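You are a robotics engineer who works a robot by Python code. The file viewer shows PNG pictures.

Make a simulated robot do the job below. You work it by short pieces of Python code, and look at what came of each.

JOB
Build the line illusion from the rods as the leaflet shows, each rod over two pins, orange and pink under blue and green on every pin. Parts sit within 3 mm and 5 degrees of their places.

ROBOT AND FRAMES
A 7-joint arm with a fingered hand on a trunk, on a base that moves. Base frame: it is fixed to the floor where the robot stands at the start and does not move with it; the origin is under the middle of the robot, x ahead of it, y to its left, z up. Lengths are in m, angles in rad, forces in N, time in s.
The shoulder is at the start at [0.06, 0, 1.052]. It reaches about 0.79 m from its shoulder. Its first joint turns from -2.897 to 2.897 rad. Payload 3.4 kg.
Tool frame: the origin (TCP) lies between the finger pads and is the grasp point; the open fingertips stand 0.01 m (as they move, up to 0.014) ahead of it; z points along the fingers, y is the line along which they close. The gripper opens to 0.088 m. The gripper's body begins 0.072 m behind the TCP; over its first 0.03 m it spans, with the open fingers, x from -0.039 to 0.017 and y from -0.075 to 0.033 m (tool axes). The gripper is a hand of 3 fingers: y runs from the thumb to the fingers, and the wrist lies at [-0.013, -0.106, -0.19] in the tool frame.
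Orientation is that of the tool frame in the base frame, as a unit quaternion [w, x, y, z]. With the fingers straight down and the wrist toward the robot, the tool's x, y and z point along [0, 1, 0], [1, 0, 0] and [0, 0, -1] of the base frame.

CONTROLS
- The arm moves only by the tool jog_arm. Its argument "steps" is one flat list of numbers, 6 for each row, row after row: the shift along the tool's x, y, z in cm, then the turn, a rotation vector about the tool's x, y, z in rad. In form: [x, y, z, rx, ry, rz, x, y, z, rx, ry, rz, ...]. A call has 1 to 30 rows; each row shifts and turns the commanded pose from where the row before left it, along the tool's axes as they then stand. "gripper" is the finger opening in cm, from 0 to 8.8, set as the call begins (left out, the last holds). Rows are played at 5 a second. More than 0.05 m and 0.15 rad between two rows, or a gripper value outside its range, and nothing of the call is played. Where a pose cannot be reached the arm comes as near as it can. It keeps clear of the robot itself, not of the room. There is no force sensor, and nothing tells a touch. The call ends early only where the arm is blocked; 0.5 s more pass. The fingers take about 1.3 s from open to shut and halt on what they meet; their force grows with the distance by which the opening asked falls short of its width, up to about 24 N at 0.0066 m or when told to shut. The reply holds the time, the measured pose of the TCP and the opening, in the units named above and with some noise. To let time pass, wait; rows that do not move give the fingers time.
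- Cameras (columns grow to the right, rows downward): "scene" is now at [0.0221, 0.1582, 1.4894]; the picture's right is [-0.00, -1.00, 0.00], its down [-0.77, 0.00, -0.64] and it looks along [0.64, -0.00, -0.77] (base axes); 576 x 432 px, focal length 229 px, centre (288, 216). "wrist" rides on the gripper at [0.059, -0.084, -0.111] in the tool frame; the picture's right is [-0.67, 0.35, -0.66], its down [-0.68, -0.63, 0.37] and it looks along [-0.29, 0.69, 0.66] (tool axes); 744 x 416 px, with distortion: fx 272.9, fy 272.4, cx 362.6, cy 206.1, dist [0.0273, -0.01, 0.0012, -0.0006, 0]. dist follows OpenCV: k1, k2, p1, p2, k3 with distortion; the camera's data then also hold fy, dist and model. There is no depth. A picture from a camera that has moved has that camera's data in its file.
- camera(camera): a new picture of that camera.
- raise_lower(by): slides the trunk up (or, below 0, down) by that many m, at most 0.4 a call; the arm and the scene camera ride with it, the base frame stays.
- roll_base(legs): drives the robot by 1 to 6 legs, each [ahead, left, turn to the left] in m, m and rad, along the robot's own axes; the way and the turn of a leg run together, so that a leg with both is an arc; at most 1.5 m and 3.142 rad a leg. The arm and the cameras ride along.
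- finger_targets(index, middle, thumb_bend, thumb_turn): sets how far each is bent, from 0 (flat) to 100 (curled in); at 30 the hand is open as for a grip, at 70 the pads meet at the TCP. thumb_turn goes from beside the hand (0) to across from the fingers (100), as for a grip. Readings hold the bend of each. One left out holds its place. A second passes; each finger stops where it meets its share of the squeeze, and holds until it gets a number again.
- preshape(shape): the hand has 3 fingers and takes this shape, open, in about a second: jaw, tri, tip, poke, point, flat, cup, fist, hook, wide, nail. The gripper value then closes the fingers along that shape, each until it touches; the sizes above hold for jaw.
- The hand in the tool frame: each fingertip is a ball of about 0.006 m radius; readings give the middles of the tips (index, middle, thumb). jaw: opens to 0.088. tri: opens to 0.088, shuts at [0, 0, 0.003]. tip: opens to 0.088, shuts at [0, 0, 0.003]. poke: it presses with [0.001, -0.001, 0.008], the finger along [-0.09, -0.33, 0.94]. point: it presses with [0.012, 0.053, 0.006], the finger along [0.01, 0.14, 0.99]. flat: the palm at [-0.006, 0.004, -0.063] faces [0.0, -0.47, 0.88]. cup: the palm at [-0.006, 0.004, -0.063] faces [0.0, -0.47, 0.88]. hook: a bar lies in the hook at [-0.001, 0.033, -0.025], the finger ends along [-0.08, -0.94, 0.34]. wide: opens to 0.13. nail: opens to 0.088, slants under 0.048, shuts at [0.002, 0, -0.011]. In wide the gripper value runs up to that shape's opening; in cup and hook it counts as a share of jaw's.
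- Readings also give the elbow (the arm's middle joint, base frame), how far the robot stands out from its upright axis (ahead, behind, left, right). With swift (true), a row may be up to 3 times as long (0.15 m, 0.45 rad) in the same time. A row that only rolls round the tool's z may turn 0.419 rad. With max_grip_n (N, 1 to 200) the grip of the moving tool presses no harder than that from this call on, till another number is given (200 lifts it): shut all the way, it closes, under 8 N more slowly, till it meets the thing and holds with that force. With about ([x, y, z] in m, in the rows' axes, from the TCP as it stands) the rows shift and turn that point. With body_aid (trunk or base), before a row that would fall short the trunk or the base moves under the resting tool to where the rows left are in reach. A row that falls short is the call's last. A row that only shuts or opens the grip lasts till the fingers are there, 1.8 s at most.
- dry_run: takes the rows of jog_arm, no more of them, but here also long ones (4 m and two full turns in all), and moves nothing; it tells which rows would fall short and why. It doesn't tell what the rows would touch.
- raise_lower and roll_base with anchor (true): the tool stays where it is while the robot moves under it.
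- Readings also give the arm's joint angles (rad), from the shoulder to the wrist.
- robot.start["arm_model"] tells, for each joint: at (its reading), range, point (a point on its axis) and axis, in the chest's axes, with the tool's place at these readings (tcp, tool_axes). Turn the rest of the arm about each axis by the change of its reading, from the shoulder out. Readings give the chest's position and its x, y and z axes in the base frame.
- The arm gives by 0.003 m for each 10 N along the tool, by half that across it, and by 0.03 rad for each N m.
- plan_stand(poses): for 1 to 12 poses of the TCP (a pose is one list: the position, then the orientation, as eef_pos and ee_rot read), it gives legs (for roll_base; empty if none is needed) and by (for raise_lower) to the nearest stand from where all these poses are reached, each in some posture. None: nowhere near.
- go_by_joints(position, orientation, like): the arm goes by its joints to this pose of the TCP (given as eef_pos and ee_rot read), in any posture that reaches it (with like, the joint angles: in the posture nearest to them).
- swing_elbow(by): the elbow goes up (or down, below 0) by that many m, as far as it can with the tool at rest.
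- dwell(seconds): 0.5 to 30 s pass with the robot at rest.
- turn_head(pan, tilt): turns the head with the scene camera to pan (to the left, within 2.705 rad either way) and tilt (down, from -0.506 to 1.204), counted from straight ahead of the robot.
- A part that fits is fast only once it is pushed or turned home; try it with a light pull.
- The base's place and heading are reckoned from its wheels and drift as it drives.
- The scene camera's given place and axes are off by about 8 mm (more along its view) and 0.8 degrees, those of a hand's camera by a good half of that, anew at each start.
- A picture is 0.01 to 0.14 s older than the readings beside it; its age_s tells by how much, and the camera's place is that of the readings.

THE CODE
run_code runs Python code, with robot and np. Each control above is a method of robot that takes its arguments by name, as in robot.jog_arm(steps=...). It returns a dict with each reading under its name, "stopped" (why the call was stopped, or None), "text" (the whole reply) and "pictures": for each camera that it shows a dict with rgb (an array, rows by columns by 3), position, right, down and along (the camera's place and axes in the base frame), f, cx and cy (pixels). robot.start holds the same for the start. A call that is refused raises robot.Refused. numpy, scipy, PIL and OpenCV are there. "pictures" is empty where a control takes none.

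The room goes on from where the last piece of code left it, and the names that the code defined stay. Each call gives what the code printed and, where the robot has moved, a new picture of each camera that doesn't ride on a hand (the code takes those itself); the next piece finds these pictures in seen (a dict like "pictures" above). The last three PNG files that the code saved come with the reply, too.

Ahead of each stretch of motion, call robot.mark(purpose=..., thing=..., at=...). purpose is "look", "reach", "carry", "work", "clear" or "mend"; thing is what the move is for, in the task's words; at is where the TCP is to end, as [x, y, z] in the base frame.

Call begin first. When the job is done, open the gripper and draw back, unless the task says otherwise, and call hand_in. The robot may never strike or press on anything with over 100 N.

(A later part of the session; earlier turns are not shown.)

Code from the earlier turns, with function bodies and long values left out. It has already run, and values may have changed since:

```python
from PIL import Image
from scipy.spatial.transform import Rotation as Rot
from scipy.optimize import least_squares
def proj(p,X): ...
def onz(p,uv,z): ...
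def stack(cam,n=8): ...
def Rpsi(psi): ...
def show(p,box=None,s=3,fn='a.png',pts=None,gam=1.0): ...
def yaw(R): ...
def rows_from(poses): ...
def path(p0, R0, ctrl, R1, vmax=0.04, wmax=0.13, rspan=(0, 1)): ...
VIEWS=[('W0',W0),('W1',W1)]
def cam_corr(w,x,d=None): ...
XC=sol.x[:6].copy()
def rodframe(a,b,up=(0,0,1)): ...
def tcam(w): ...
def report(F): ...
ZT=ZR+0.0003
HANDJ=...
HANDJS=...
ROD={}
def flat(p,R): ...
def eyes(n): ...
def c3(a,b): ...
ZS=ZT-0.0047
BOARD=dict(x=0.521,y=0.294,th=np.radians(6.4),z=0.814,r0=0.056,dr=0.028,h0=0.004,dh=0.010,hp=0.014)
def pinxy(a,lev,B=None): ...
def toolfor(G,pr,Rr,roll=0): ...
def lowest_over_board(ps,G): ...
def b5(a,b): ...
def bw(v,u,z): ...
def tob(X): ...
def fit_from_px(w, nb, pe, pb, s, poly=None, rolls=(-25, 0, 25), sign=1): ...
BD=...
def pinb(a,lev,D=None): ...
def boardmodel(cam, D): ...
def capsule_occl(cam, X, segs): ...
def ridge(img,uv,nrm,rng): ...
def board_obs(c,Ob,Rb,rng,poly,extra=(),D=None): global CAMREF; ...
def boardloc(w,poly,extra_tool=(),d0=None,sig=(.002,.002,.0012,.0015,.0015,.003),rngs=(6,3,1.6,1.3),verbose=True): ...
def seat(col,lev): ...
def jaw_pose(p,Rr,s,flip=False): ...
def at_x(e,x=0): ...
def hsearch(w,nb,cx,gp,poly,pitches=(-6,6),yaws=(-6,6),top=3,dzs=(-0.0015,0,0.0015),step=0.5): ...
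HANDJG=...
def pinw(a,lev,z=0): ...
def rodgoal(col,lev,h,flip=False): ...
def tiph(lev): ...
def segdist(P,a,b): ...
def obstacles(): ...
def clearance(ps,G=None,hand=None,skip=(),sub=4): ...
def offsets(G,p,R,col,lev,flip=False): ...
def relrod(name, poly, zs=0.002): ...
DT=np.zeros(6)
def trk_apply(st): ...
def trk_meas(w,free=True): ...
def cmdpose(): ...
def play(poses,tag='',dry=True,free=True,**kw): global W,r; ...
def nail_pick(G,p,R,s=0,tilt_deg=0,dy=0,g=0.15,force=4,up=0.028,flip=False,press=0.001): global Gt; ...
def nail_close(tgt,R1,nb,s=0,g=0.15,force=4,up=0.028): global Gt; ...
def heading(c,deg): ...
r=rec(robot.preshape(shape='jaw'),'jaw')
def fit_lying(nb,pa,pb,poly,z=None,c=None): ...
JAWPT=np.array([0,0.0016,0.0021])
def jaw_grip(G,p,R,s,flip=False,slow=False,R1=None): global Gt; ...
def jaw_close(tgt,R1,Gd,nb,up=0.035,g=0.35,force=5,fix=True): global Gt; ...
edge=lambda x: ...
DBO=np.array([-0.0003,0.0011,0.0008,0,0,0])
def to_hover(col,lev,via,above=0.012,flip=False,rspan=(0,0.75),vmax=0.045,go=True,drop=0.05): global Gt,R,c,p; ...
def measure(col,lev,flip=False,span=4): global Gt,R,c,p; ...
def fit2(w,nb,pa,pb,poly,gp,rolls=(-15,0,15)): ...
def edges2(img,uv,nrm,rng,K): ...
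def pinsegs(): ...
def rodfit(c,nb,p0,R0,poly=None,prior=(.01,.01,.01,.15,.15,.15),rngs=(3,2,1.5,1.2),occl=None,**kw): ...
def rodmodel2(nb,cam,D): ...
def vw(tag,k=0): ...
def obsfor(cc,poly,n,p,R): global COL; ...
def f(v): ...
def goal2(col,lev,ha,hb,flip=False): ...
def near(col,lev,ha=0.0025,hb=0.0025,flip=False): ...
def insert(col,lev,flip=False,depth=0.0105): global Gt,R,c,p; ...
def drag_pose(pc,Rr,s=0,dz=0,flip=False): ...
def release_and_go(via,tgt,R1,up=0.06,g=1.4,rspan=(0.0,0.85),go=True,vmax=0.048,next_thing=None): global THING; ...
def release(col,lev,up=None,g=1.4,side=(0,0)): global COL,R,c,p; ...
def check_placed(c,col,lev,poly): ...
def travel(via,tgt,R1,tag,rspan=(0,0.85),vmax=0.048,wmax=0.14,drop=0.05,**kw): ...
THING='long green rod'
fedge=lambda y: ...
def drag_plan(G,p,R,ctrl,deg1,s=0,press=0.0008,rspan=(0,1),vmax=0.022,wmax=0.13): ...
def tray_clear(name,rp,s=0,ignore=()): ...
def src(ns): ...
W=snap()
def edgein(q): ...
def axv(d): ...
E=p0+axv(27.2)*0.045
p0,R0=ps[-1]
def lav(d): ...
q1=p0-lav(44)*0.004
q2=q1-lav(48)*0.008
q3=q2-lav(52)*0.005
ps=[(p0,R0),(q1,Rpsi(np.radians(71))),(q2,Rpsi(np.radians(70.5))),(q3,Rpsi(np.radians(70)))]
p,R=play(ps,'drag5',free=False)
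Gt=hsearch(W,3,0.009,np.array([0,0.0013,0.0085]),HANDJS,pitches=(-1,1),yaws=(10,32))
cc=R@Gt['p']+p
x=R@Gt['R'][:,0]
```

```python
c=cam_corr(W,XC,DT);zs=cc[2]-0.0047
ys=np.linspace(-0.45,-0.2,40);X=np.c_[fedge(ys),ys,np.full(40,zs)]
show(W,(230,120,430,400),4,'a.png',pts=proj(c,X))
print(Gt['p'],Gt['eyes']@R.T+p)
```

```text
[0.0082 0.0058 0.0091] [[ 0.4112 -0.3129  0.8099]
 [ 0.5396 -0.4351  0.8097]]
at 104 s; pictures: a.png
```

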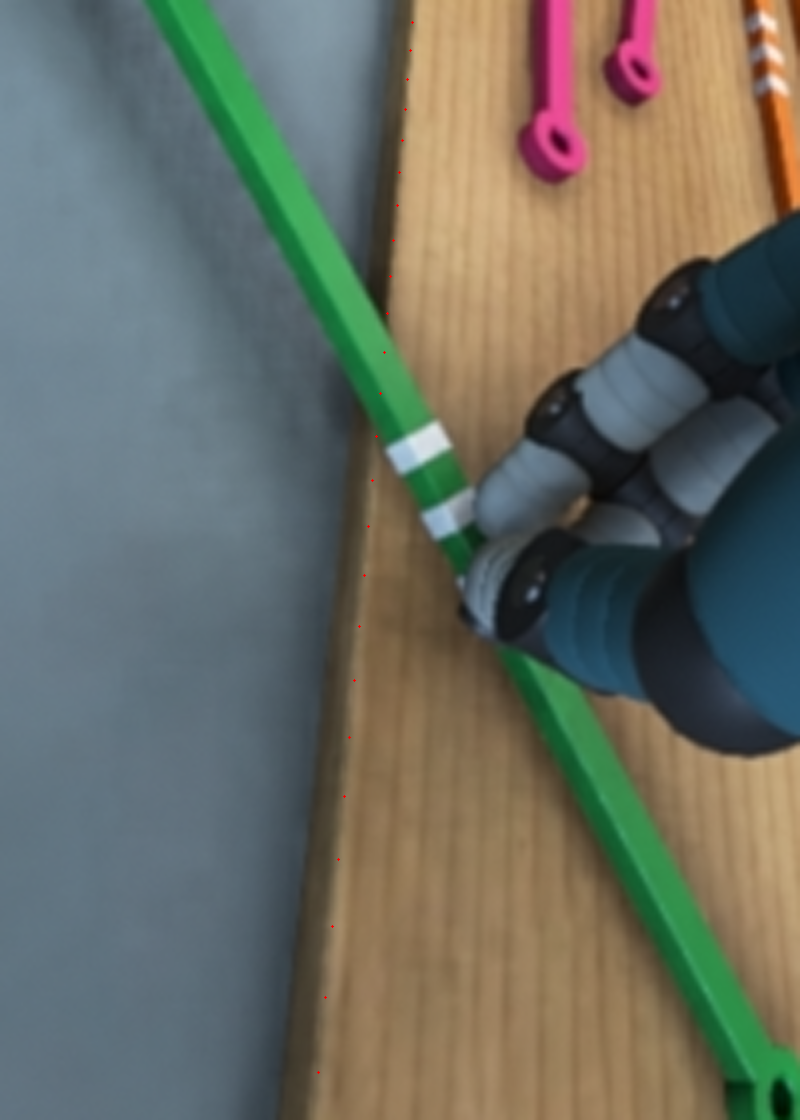

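```python
p0,R0=ps[-1]
q1=p0+axv(46.4)*0.005;q2=p0+axv(46.4)*0.008
ps=[(p0,R0),(q1,R0),(q2,R0),(q2+[0,0,0.003],R0),(q2+[0,0,0.009],Rpsi(np.radians(66)))]
p,R=play(ps,'drag6')
c=cam_corr(W,XC,DT);ROD['G3b']=heading(np.r_[cc[:2]+axv(46.4)[:2]*0.008,ZT],46.4)
G,p,R=relrod('G3b',HANDJS);report(G)
show(W,None,2,'a.png',pts=G['uv']);print(edgein(G['p']))
```

```text
drag6 4 rows  p [ 0.474  -0.3767  0.8286] err [-1.5  0.2  1.2] [-0.24 -0.21 -0.34] gap 0.0009 q [1.119, 1.227, -0.058, 0.745, 0.572, 1.588, -2.304] t 105.7
   G3b off map [-1.6 -1.7  0.4] n 211 inl 0.95
mid [ 468.02 -370.19  811.31] eyes [[402.3, -310.8, 811.4], [533.8, -429.6, 811.2]] yaw 137.91 pitch(+end down) 0.08 roll -2.2 med 0.13 n 211 inl 0.95
0.00476158632984306
at 106 s; pictures: scene, a.png
```

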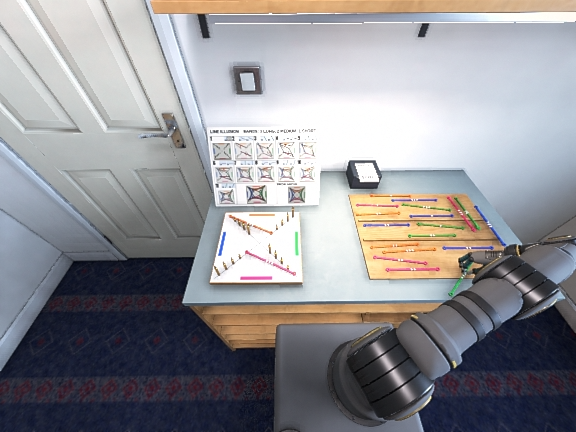

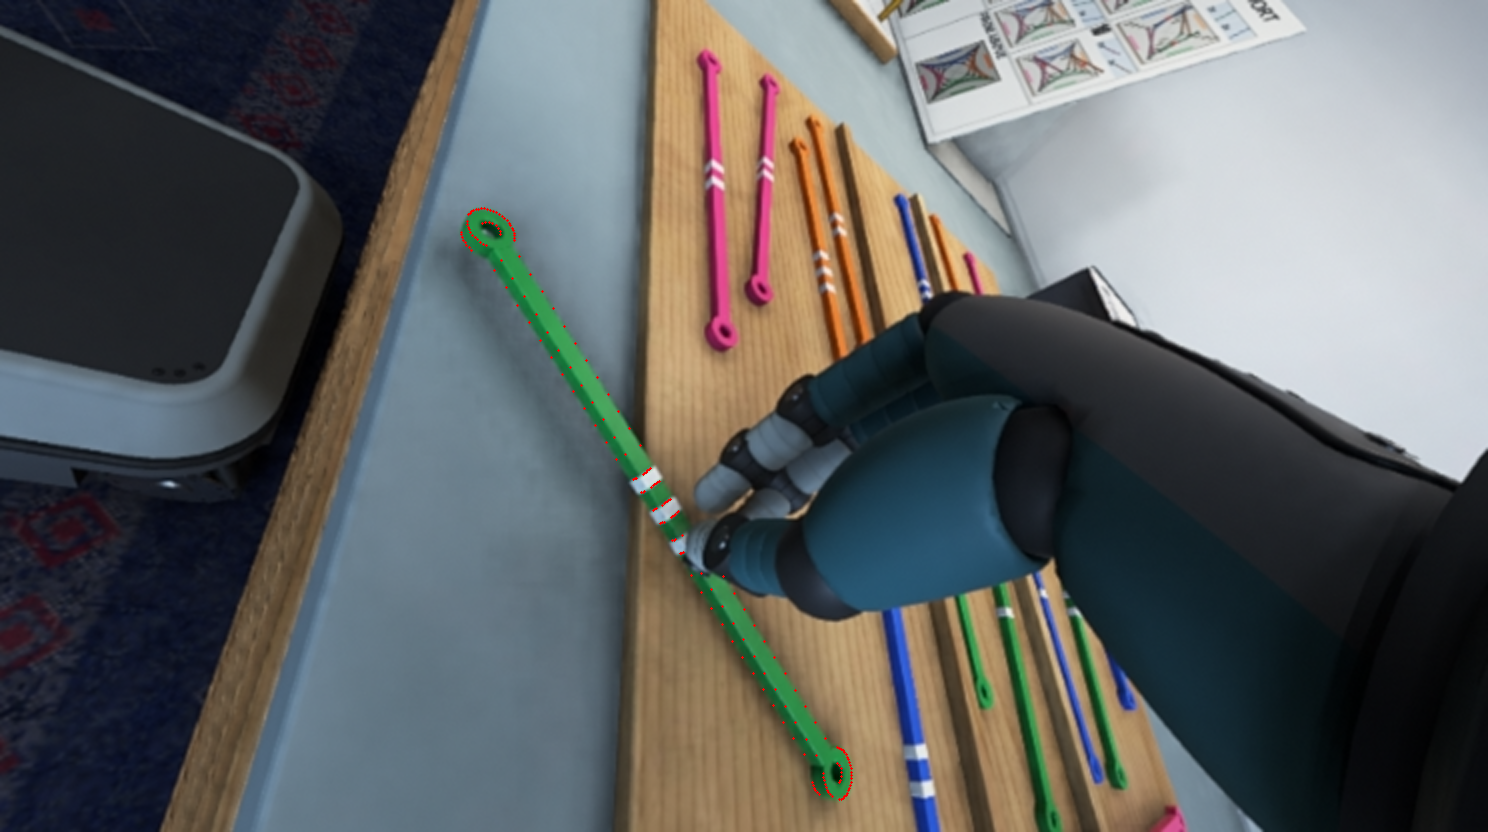

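```python
def jaw_go(G,p,R,s,flip=False,g=1.4,vmax=0.02,over=0.0165,dy=0):
    # from just above the rod: along it to the grip point, then straight down round it
    tgt,R1=jaw_pose(G['p'],G['R'],s,flip);tgt=tgt+R1[:,1]*dy
    top=np.r_[tgt[:2],max(p[2],tgt[2]+over)]
    ps=path(p,R,[np.r_[p[:2]*0.5+tgt[:2]*0.5,top[2]+0.002],top+[0,0,0.002],np.r_[tgt[:2],tgt[2]+0.013]],R1,vmax=vmax,rspan=(0,0.85))
    ps+=[(tgt+[0,0,z],R1) for z in(0.007,0.002,0)]
    robot.mark(purpose='reach',thing=THING,at=list(map(float,tgt)))
    play(ps,'jaw down',gripper=g)
    Rr=G['R']@(np.diag([-1.,-1,1]) if flip else np.eye(3))
    Gd=rodfit(tcam(W),G['nb'],R1.T@(G['p']-tgt),R1.T@Rr,HANDJ,rngs=(5,3,2,1.3),prior=(.003,.003,.003,.01,.002,.01));a=at_x(Gd['eyes']);print('   at pinch',(a*1000).round(1),'inl %.2f'%Gd['inl'],Gd['n']);report(Gd)
    return tgt,R1,Gd
def level(G):
    H=dict(G);z=G['p'][2];pf,Rf=flat(G['p'],G['R']);pf[2]=z;H['p']=pf;H['R']=Rf;return H
tgt,R1,Gd=jaw_go(level(G),p,R,0.044,dy=-0.001)
show(W,None,2,'a.png',pts=Gd['uv'])
```

```text
jaw down 7 rows  p [ 0.4349 -0.3418  0.8133] err [ 1.2  0.8 -0.1] [-0.01 -0.24  0.19] gap 0.0118 q [1.124, 0.906, -0.124, 1.415, 0.756, 1.208, -2.349] t 107.5
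   at pinch [0.  1.6 1.3] inl 0.86 152
mid [-45.56   1.75   1.59] eyes [[43.0, 1.5, 1.1], [-134.2, 1.9, 2.1]] yaw -0.13 pitch(+end down) -0.32 roll 0.9 med 0.18 n 152 inl 0.86
at 108 s; pictures: scene, a.png
```

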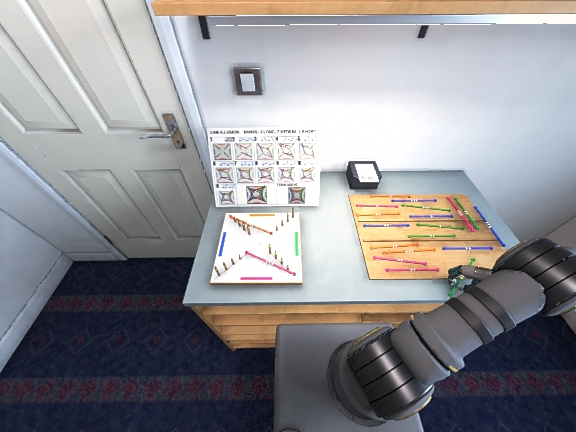

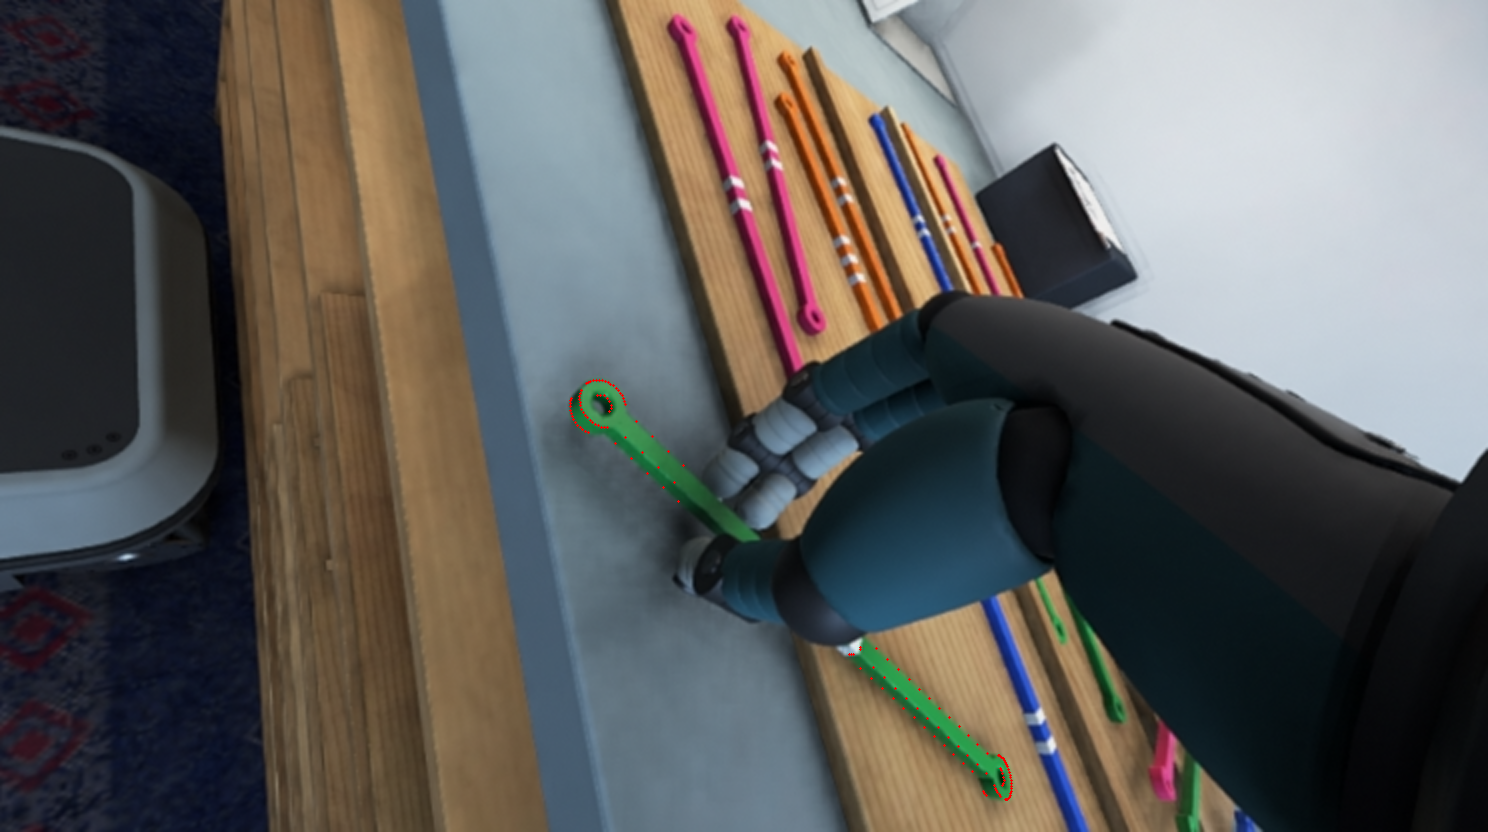

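```python
Gt=dict(Gd);COL='G'
print(rodgoal('G',0,0,True)[0],toolfor(Gt,*rodgoal('G',0,tiph(0)+0.0047+0.014,True))[0])
ps=to_hover('G',0,[(0.44,-0.33,0.93),(0.52,-0.1,0.96),(0.55,0.1,0.96)],above=0.014,flip=True,go=False)
for q,Rq in ps: print(q.round(3),round(yaw(Rq)))
t,Rq=toolfor(Gt,*goal2('G',0,-0.0105,-0.0105,True));clearance([(t+[0,0,0.03],Rq),(t,Rq)],None)
```

```text
[0.4915 0.2119 0.8178] [0.5291 0.2377 0.8564]
  clearance hand 18.7 mm SE4 7 23 | rod 6.9 mm (np.str_('SE1'), 23)
  rows 24 yaw -57.7
every row is in reach
fingertips at the last pose, as now bent (base frame): [[0.542, 0.228, 0.851], [0.53, 0.221, 0.853], [0.524, 0.247, 0.852]]
[ 0.434 -0.341  0.812] 47
[ 0.435 -0.34   0.822] 46
[ 0.437 -0.335  0.835] 43
[ 0.44  -0.325  0.851] 39
[ 0.446 -0.309  0.868] 34
[ 0.453 -0.286  0.884] 28
[ 0.462 -0.256  0.899] 21
[ 0.47  -0.224  0.91 ] 13
[ 0.479 -0.192  0.919] 6
[ 0.487 -0.158  0.926] -1
[ 0.494 -0.124  0.932] -8
[ 0.501 -0.09   0.936] -16
[ 0.507 -0.056  0.939] -23
[ 0.513 -0.021  0.941] -30
[0.518 0.014 0.942] -37
[0.522 0.049 0.941] -45
[0.526 0.084 0.94 ] -52
[0.529 0.12  0.936] -58
[0.531 0.162 0.93 ] -58
[0.531 0.197 0.92 ] -58
[0.53  0.223 0.906] -58
[0.53  0.235 0.885] -58
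[0.529 0.237 0.867] -58
[0.529 0.237 0.859] -58
[0.529 0.237 0.856] -58
  clearance hand 13.0 mm SE4 8 0
at 108 s; pictures: scene
```

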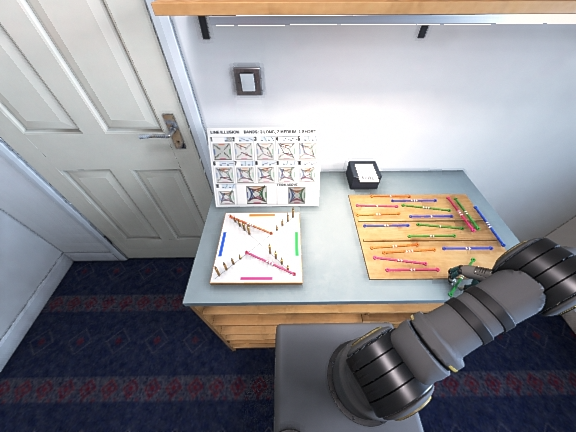

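```python
def lift(t2,R1,nb,up=0.04,off=(0,0),sgn=None):
    global Gt
    cx=Gt['p'][0];sg=np.sign(cx)   # centre at -x: the + end rises (pitch negative)
    ps=[(t2,R1),(t2+[0,0,0.004],R1),(t2+[0,0,0.014],R1),(t2+[off[0]*.4,off[1]*.4,up*0.75],R1),(t2+[off[0],off[1],up],R1)]
    play(ps,'lift')
    Gt=hsearch(W,nb,cx,JAWPT,HANDJG,pitches=(-12,2) if sg<0 else(-2,12),yaws=(-4,4),dzs=(-0.001,0,0.001))
t2=jaw_close(tgt,R1,Gd,3)
robot.mark(purpose='carry',thing=THING,at=[0.529,0.237,0.832])
lift(t2,R1,3)
show(W,None,2,'a.png',pts=Gt['uv'])
```

```text
close 4 rows  p [ 0.4345 -0.3418  0.8151] err [0.9 0.9 0.9] [ 0.06 -0.24  0.12] gap 0.0022 q [1.124, 0.904, -0.126, 1.414, 0.754, 1.21, -2.347] t 109.2
mid [-45.26   3.26   1.46] eyes [[43.3, -0.4, 0.7], [-133.8, 6.9, 2.2]] yaw -2.35 pitch(+end down) -0.48 roll -0.7 med 0.17 n 160 inl 0.92
    at pinch [0.  1.4 1.1]
lift 4 rows  p [ 0.4341 -0.3414  0.853 ] err [ 0.4  1.3 -1.2] [ 0.2  -0.18  0.11] gap 0.0037 q [1.117, 0.813, -0.133, 1.431, 0.731, 1.267, -2.299] t 110.6
mid [-45.19   3.19   7.41] eyes [[42.5, -1.1, -4.2], [-132.9, 7.5, 19.0]] yaw -2.81 pitch(+end down) -7.54 roll -3.5 med 0.23 n 163 inl 0.81
    at pinch [0.  1.  1.4]
at 111 s; pictures: scene, a.png
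```

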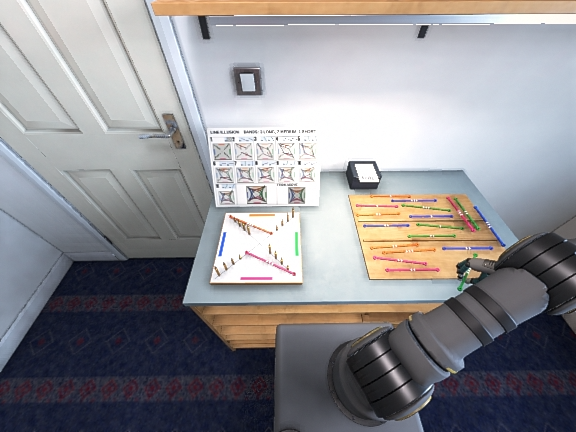

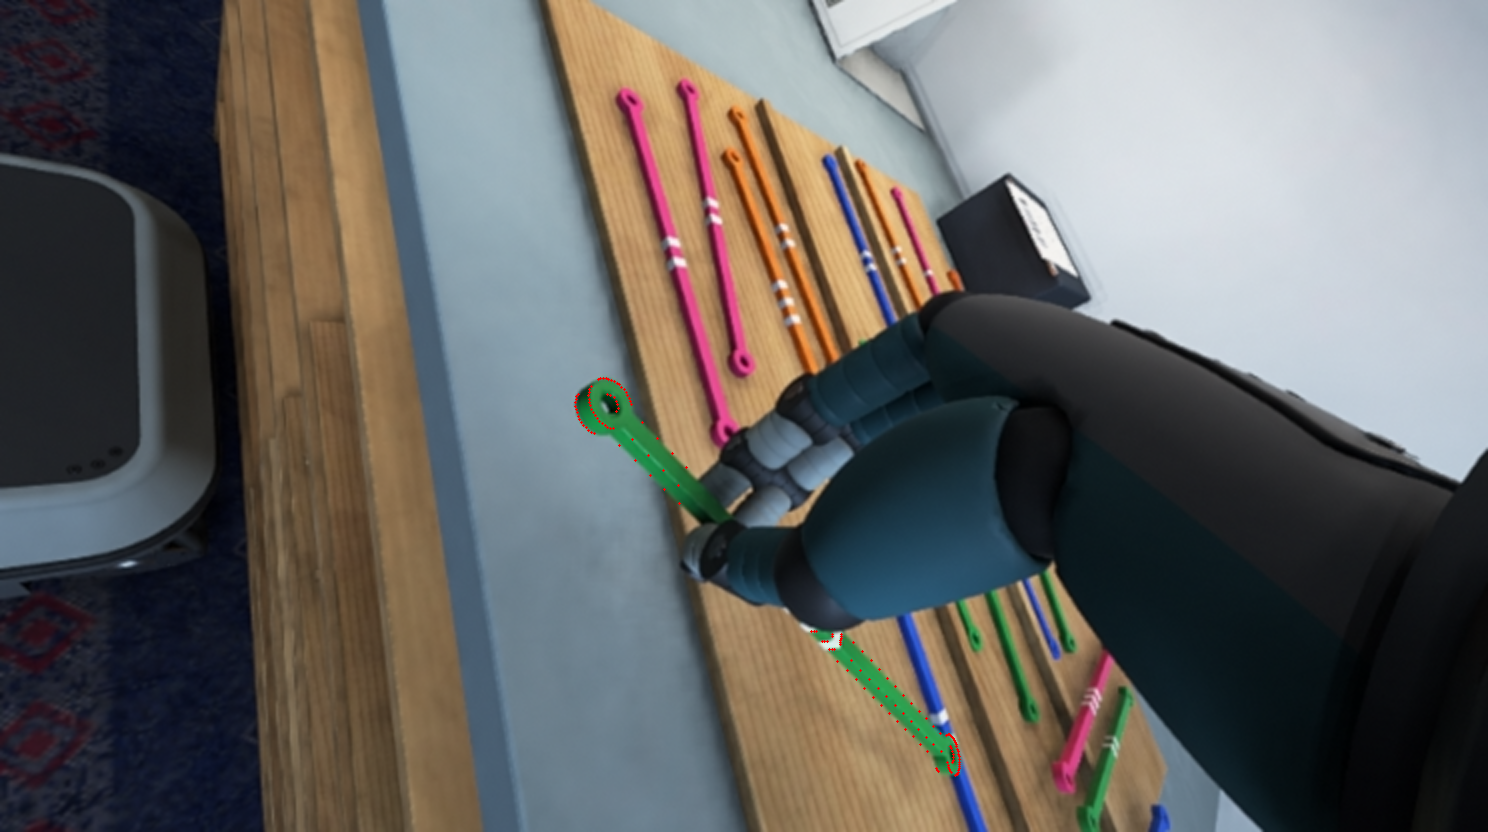

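```python
def sagged(G,deg):
    H=dict(G);sg=np.sign(G['p'][0]);Q=Rot.from_rotvec([0,-np.radians(deg)*sg,0]).as_matrix();a=G['at_pinch']
    H['p']=a+Q@(G['p']-a);H['R']=Q@G['R'];H['eyes']=(G['eyes']-a)@Q.T+a;return H
Gt=sagged(Gt,3);report(Gt)
ROD.pop('G3b')
d=to_hover('G',0,[(0.45,-0.30,0.95),(0.52,-0.1,0.97),(0.55,0.1,0.97)],above=0.014,flip=True)
show(W,None,2,'a.png',pts=np.r_[Gt['uv'],c['uvb']])
```

```text
mid [-44.82   3.19   9.76] eyes [[42.2, -1.1, -6.4], [-131.8, 7.5, 26.0]] yaw -2.83 pitch(+end down) -10.53 roll -3.3 med 0.23 n 163 inl 0.81
  clearance hand 22.2 mm SE4 7 23 | rod 6.9 mm (np.str_('SE1'), 23)
  rows 24 yaw -60.4
G0 hover 24 rows  p [0.5317 0.2359 0.8545] err [ 1.6 -0.3 -1.2] [0.08 0.04 0.07] gap 0.0027 q [1.883, -1.073, 2.206, 1.393, 0.18, 1.243, 1.581] t 116.7
mid [-68.84   0.27   7.89] eyes [[17.2, -6.8, -12.1], [-154.9, 7.3, 27.8]] yaw -4.71 pitch(+end down) -13.01 roll -2.6 med 0.31 n 173 inl 0.16
    at pinch [ 0.  -5.4 -8.1]
  board d [ 0.9  1.1  2.1  2.4 -0.4 -0.6] n 178 med 0.14 inl 0.97
  eye-pin (along, across, underside over tip) +end [-20.7   5.6  23.9]  -end [-20.6   0.4  15.8]
at 117 s; pictures: scene, a.png
```

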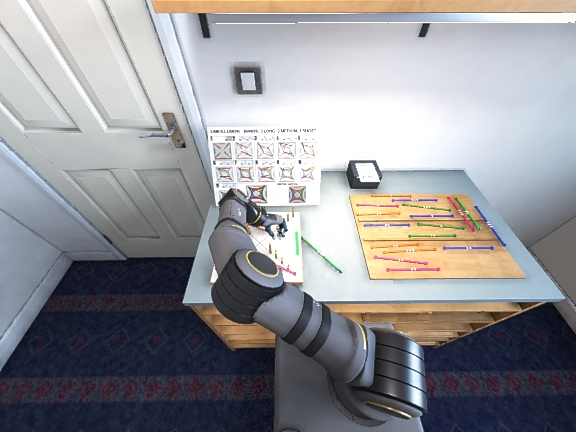

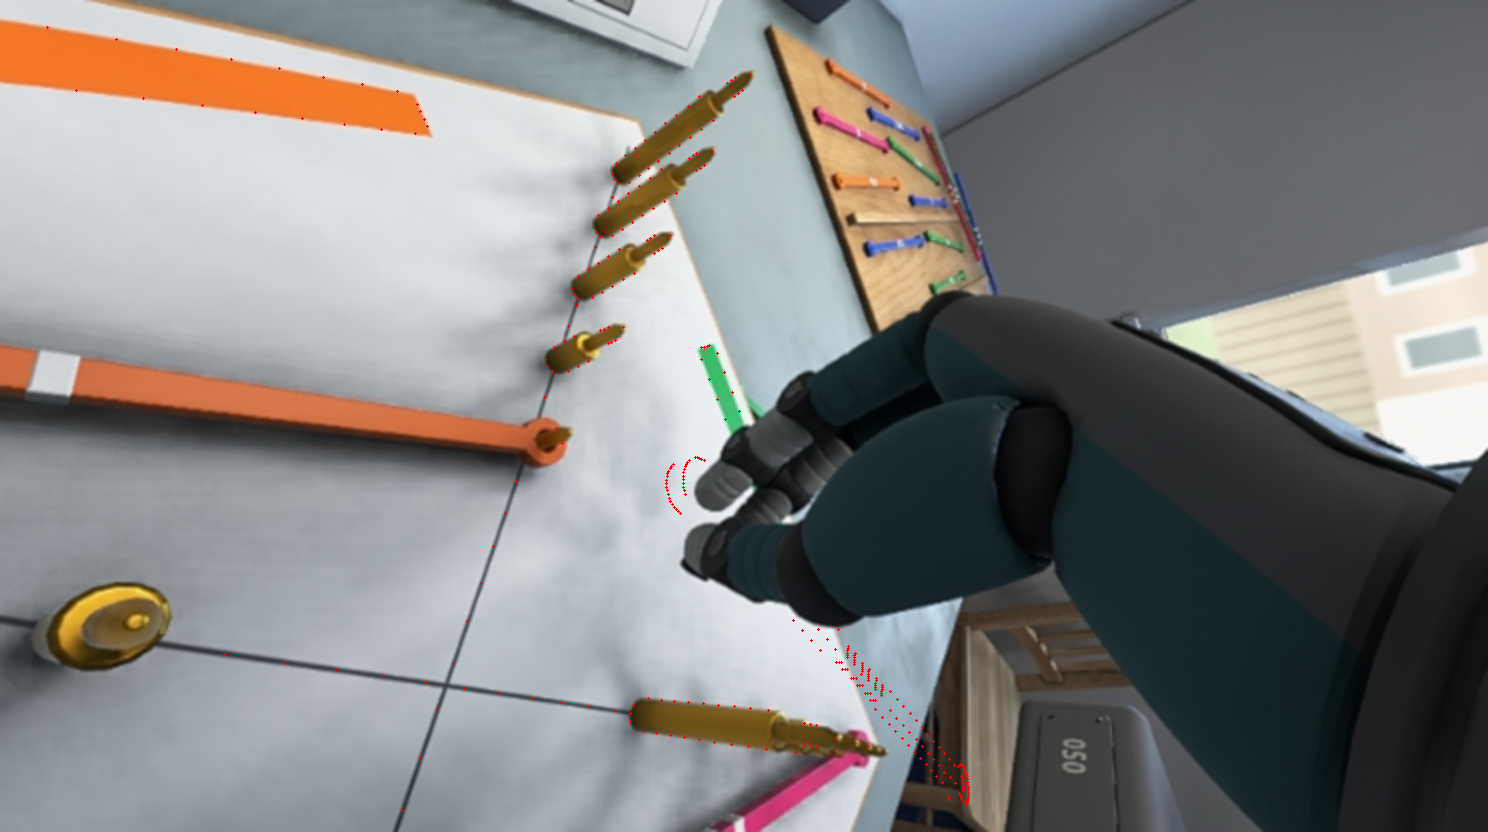

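```python
S=stack('scene',4);show(S,(270,200,400,310),8,'a.png')
print(S['position'],S['along'])
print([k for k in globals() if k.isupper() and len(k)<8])
print(r['text'])
```

```text
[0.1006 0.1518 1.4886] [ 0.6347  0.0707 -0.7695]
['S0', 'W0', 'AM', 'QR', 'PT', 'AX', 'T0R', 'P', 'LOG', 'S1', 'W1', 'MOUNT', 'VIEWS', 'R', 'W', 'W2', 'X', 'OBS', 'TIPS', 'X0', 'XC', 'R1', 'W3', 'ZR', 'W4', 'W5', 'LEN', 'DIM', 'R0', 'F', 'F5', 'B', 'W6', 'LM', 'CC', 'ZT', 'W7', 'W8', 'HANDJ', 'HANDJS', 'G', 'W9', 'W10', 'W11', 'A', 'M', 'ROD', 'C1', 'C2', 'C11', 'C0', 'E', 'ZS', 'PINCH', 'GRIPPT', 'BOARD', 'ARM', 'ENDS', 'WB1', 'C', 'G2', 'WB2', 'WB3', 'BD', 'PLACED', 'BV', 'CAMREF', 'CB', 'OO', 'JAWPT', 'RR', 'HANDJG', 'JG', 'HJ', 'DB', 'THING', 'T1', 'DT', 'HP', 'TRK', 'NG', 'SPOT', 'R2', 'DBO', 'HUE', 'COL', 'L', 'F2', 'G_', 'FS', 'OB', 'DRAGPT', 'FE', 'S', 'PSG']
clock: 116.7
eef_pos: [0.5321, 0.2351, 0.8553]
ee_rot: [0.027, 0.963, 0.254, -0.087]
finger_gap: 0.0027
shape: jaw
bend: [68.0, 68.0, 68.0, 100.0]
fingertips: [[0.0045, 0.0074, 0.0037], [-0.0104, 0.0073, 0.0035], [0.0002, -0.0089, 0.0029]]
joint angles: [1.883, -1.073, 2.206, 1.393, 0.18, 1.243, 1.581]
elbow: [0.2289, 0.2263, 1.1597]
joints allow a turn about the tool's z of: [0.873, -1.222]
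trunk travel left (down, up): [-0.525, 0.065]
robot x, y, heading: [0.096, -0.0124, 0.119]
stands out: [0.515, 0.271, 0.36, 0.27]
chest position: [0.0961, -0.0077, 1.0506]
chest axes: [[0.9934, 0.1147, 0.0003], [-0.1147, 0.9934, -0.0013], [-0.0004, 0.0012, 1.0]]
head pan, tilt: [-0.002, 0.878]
at 117 s; pictures: a.png
```

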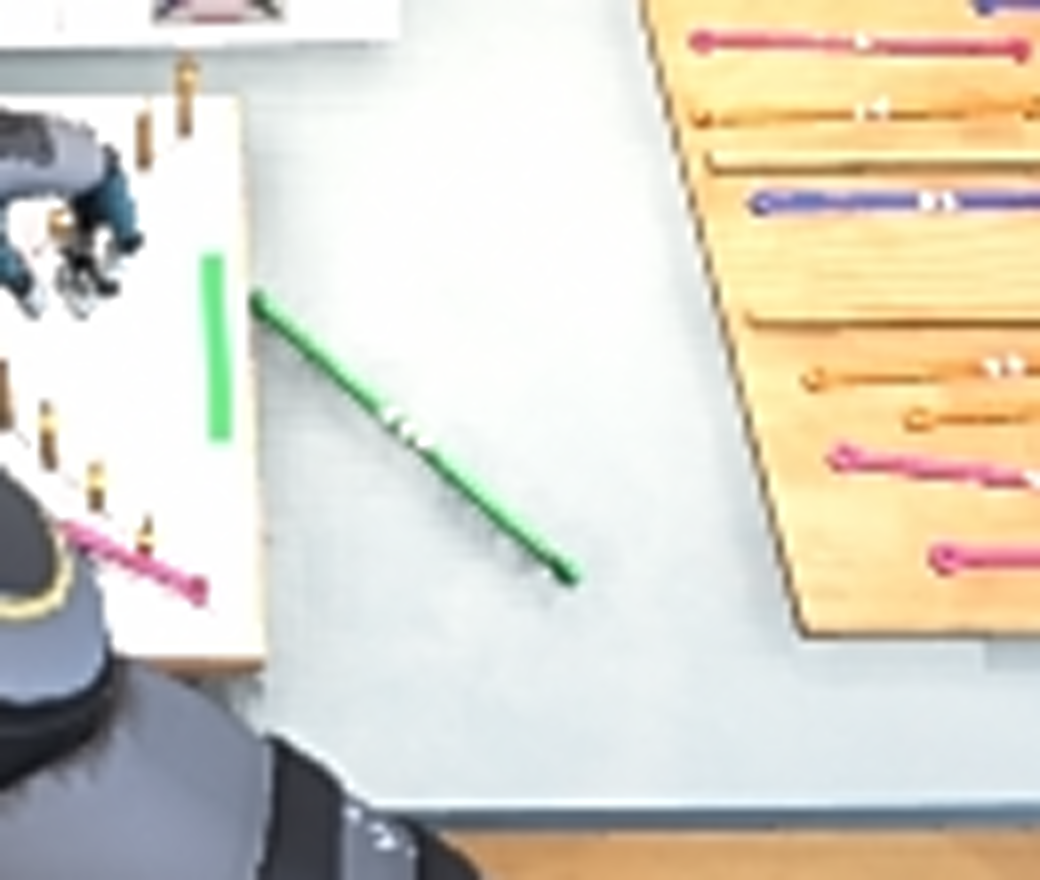

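```python
print([(i,t) for i,(t,w) in enumerate(VIEWS)])
def idx(tag,k=0): return [i for i,(t,w) in enumerate(VIEWS) if t==tag][k]
```

```text
[(0, 'W0'), (1, 'W1'), (2, 'O3b hover'), (3, 'O3b down'), (4, 'shut'), (5, 'lift'), (6, 'jaw'), (7, 'O3b down2'), (8, 'shut2'), (9, 'down3'), (10, 'shut3'), (11, 'lift2'), (12, 'O3a hover'), (13, 'O3a down'), (14, 'shut'), (15, 'lift'), (16, 'lift'), (17, 'O3 over board'), (18, 'to edge'), (19, 'lay'), (20, 'rise'), (21, 'jaw down'), (22, 'lift'), (23, 'O3 hover'), (24, 'O3 near'), (25, 'O3 insert'), (26, 'release'), (27, 'P3a hover'), (28, 'down'), (29, 'close'), (30, 'lift'), (31, 'to spot'), (32, 'lay'), (33, 'shift'), (34, 'jaw down'), (35, 'close'), (36, 'lift'), (37, 'P0 hover'), (38, 'P0 near'), (39, 'P0 insert'), (40, 'release'), (41, 'G3b hover'), (42, 'drag start'), (43, 'drag2'), (44, 'drag3'), (45, 'drag4'), (46, 'drag5'), (47, 'drag6'), (48, 'jaw down'), (49, 'close'), (50, 'lift'), (51, 'G0 hover')]
at 117 s; pictures: none, as the robot has not moved
```

```python
def tile(ws,box=(300,190,440,320),s=4,n=3,fn='a.png',gam=0.8):
    T=[show(w,box,s,None,gam=gam) for w in ws]
    while len(T)%n: T.append(T[0]*0)
    Image.fromarray(np.vstack([np.hstack(T[i:i+n]) for i in range(0,len(T),n)])).save(fn)
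tile([VIEWS[i][1] for i in(21,22,24,35,36,38,49,50,51)])
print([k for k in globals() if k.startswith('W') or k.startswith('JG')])
```

```text
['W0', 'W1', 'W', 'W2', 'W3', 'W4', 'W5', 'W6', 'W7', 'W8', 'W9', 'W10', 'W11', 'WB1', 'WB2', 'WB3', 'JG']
at 117 s; pictures: a.png
```

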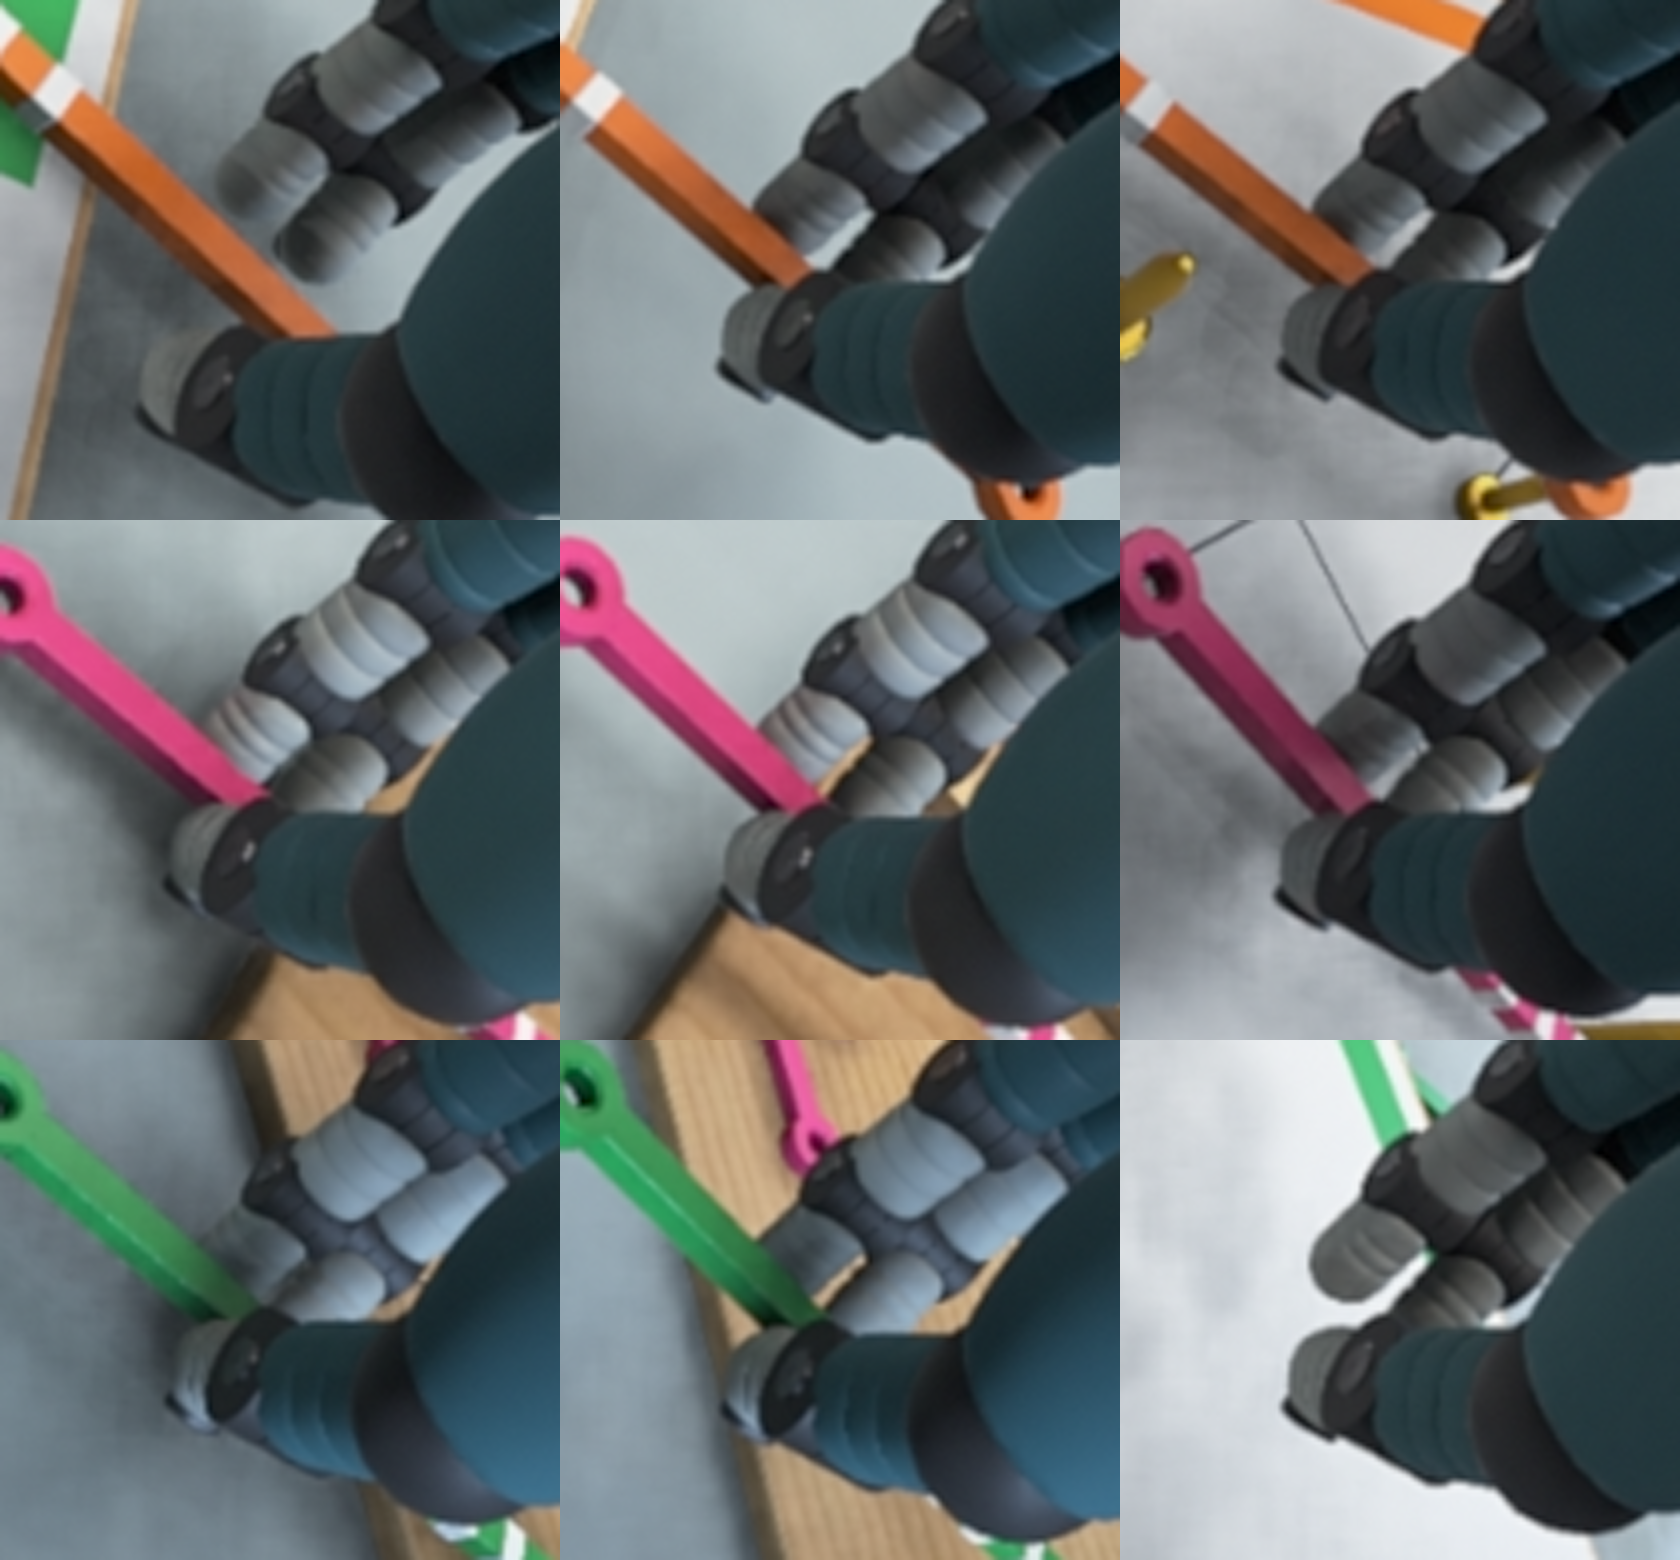

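```python
def px(a,b): return (270+a/8-.5,200+b/8-.5)
ref=[(px(843,458),eyes('P2a')[0]),(px(947,558),eyes('P2b')[0]),(px(197,592),pinw('SE',0,seat('P',0))),(px(765,204),eyes('B2a')[0]),(px(703,41),eyes('P1')[0]),(px(817,379),eyes('O2b')[0]),(px(187,60),pinw('NE',4,tiph(4)))]
for uv,X in ref: print((onz(S,[uv],X[2])[0]-X).round(4),X.round(3))
def scor(S,v):
    q=dict(S);Q=Rot.from_rotvec(v[3:]).as_matrix();q.update(position=S['position']+v[:3],right=Q@S['right'],down=Q@S['down'],along=Q@S['along']);return q
s=least_squares(lambda v:np.r_[(proj(scor(S,v),[x for _,x in ref])-[u for u,_ in ref]).ravel()/0.3,v/np.array([.008]*3+[.014]*3)],np.zeros(6));SV=s.x;print(SV,s.fun.round(1))
Sc=scor(S,SV);ZTB=ZS-0.0068
for z in(ZTB+0.0047,ZTB+0.006,ZTB+0.012):
    a,b=onz(Sc,[px(258,303),px(570,577)],z);print(a,b,np.linalg.norm(a-b),tob(a))
print(BD,BOARD)
```

```text
[0.0057 0.0064 0.    ] [ 0.51  -0.102  0.811]
[0.0063 0.0051 0.    ] [ 0.468 -0.137  0.811]
[0.0012 0.0031 0.    ] [0.417 0.164 0.826]
[0.0016 0.0084 0.    ] [ 0.647 -0.085  0.811]
[0.0016 0.0094 0.    ] [ 0.749 -0.066  0.811]
[0.0052 0.0073 0.    ] [ 0.549 -0.097  0.811]
[-0.0051  0.0065  0.    ] [0.653 0.189 0.878]
[-0.0082 -0.0052  0.0056  0.0103 -0.0053 -0.0148] [ 0.3  0.6 -0.5 -0.   0.2  0.4 -0.1 -1.  -0.4  0.3  0.5  0.6  0.2 -0.9 -1.  -0.6  0.7  0.7 -0.4 -1.1]
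[0.5722 0.149  0.8041] [0.4485 0.0142 0.8041] 0.18296251071338465 [[ 0.15    0.0343 -0.0138]]
[0.5713 0.149  0.8054] [0.4479 0.0144 0.8054] 0.18261785668455532 [[ 0.1499  0.0334 -0.0125]]
[0.5671 0.1489 0.8114] [0.4448 0.0156 0.8114] 0.18102714578226625 [[ 0.1495  0.0292 -0.0065]]
{'h0': np.float64(0.002914814312623474), 'dh': np.float64(0.010393359647875782), 'hp': np.float64(0.015600563875451333), 'rp': np.float64(0.003868693437491885), 'rt': np.float64(0.001931212417257831), 'cone': 0.0035, 's0': np.float64(0.12452598828238046), 's1': np.float64(0.13559411895219947), 'sl': np.float64(0.05011323030843194), 'edge': 0.1418, 'r0': np.float64(0.05602558721520591), 'dr': np.float64(0.027987204422324056)} {'x': np.float64(0.5228138946670586), 'y': np.float64(0.29472839560378095), 'th': np.float64(0.1020973080721324), 'z': np.float64(0.8178475663130389), 'r0': 0.056, 'dr': 0.028, 'h0': np.float64(0.0026280546441825527), 'dh': np.float64(0.010676980472824336), 'hp': np.float64(0.015091364809330132)}
at 117 s; pictures: none, as the robot has not moved
```

```python
a,b=np.array([0.570,0.147,ZTB+0.0047]),np.array([0.4505,0.0164,ZTB+0.0047])
ROD['G3b']=rodframe(a,b);pc,Rr=ROD['G3b']
tgt=np.r_[pc[:2],0.85];R1=Rpsi(np.radians(-42.5))
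robot.mark(purpose='mend',thing=THING,at=list(map(float,tgt)))
p0,R0=cmdpose()
ps=path(p0,R0,[p0+[0,0,0.04],np.array([0.535,0.17,0.91]),np.r_[tgt[:2],0.90],tgt],R1,vmax=0.04)
clearance([(x+DBO[:3],y) for x,y in ps])
p,R=play(ps,'over fallen',gripper=1.4)
show(W,None,2,'a.png')
```

```text
clearance hand 22.4 mm SE4 7 0 
over fallen 7 rows  p [0.5118 0.0812 0.8511] err [ 1.5 -0.5  1.1] [ 0.01 -0.13 -0.03] gap 0.0123 q [1.691, -0.709, 1.986, 2.265, 0.045, 0.361, 1.285] t 118.7
at 119 s; pictures: scene, a.png
```

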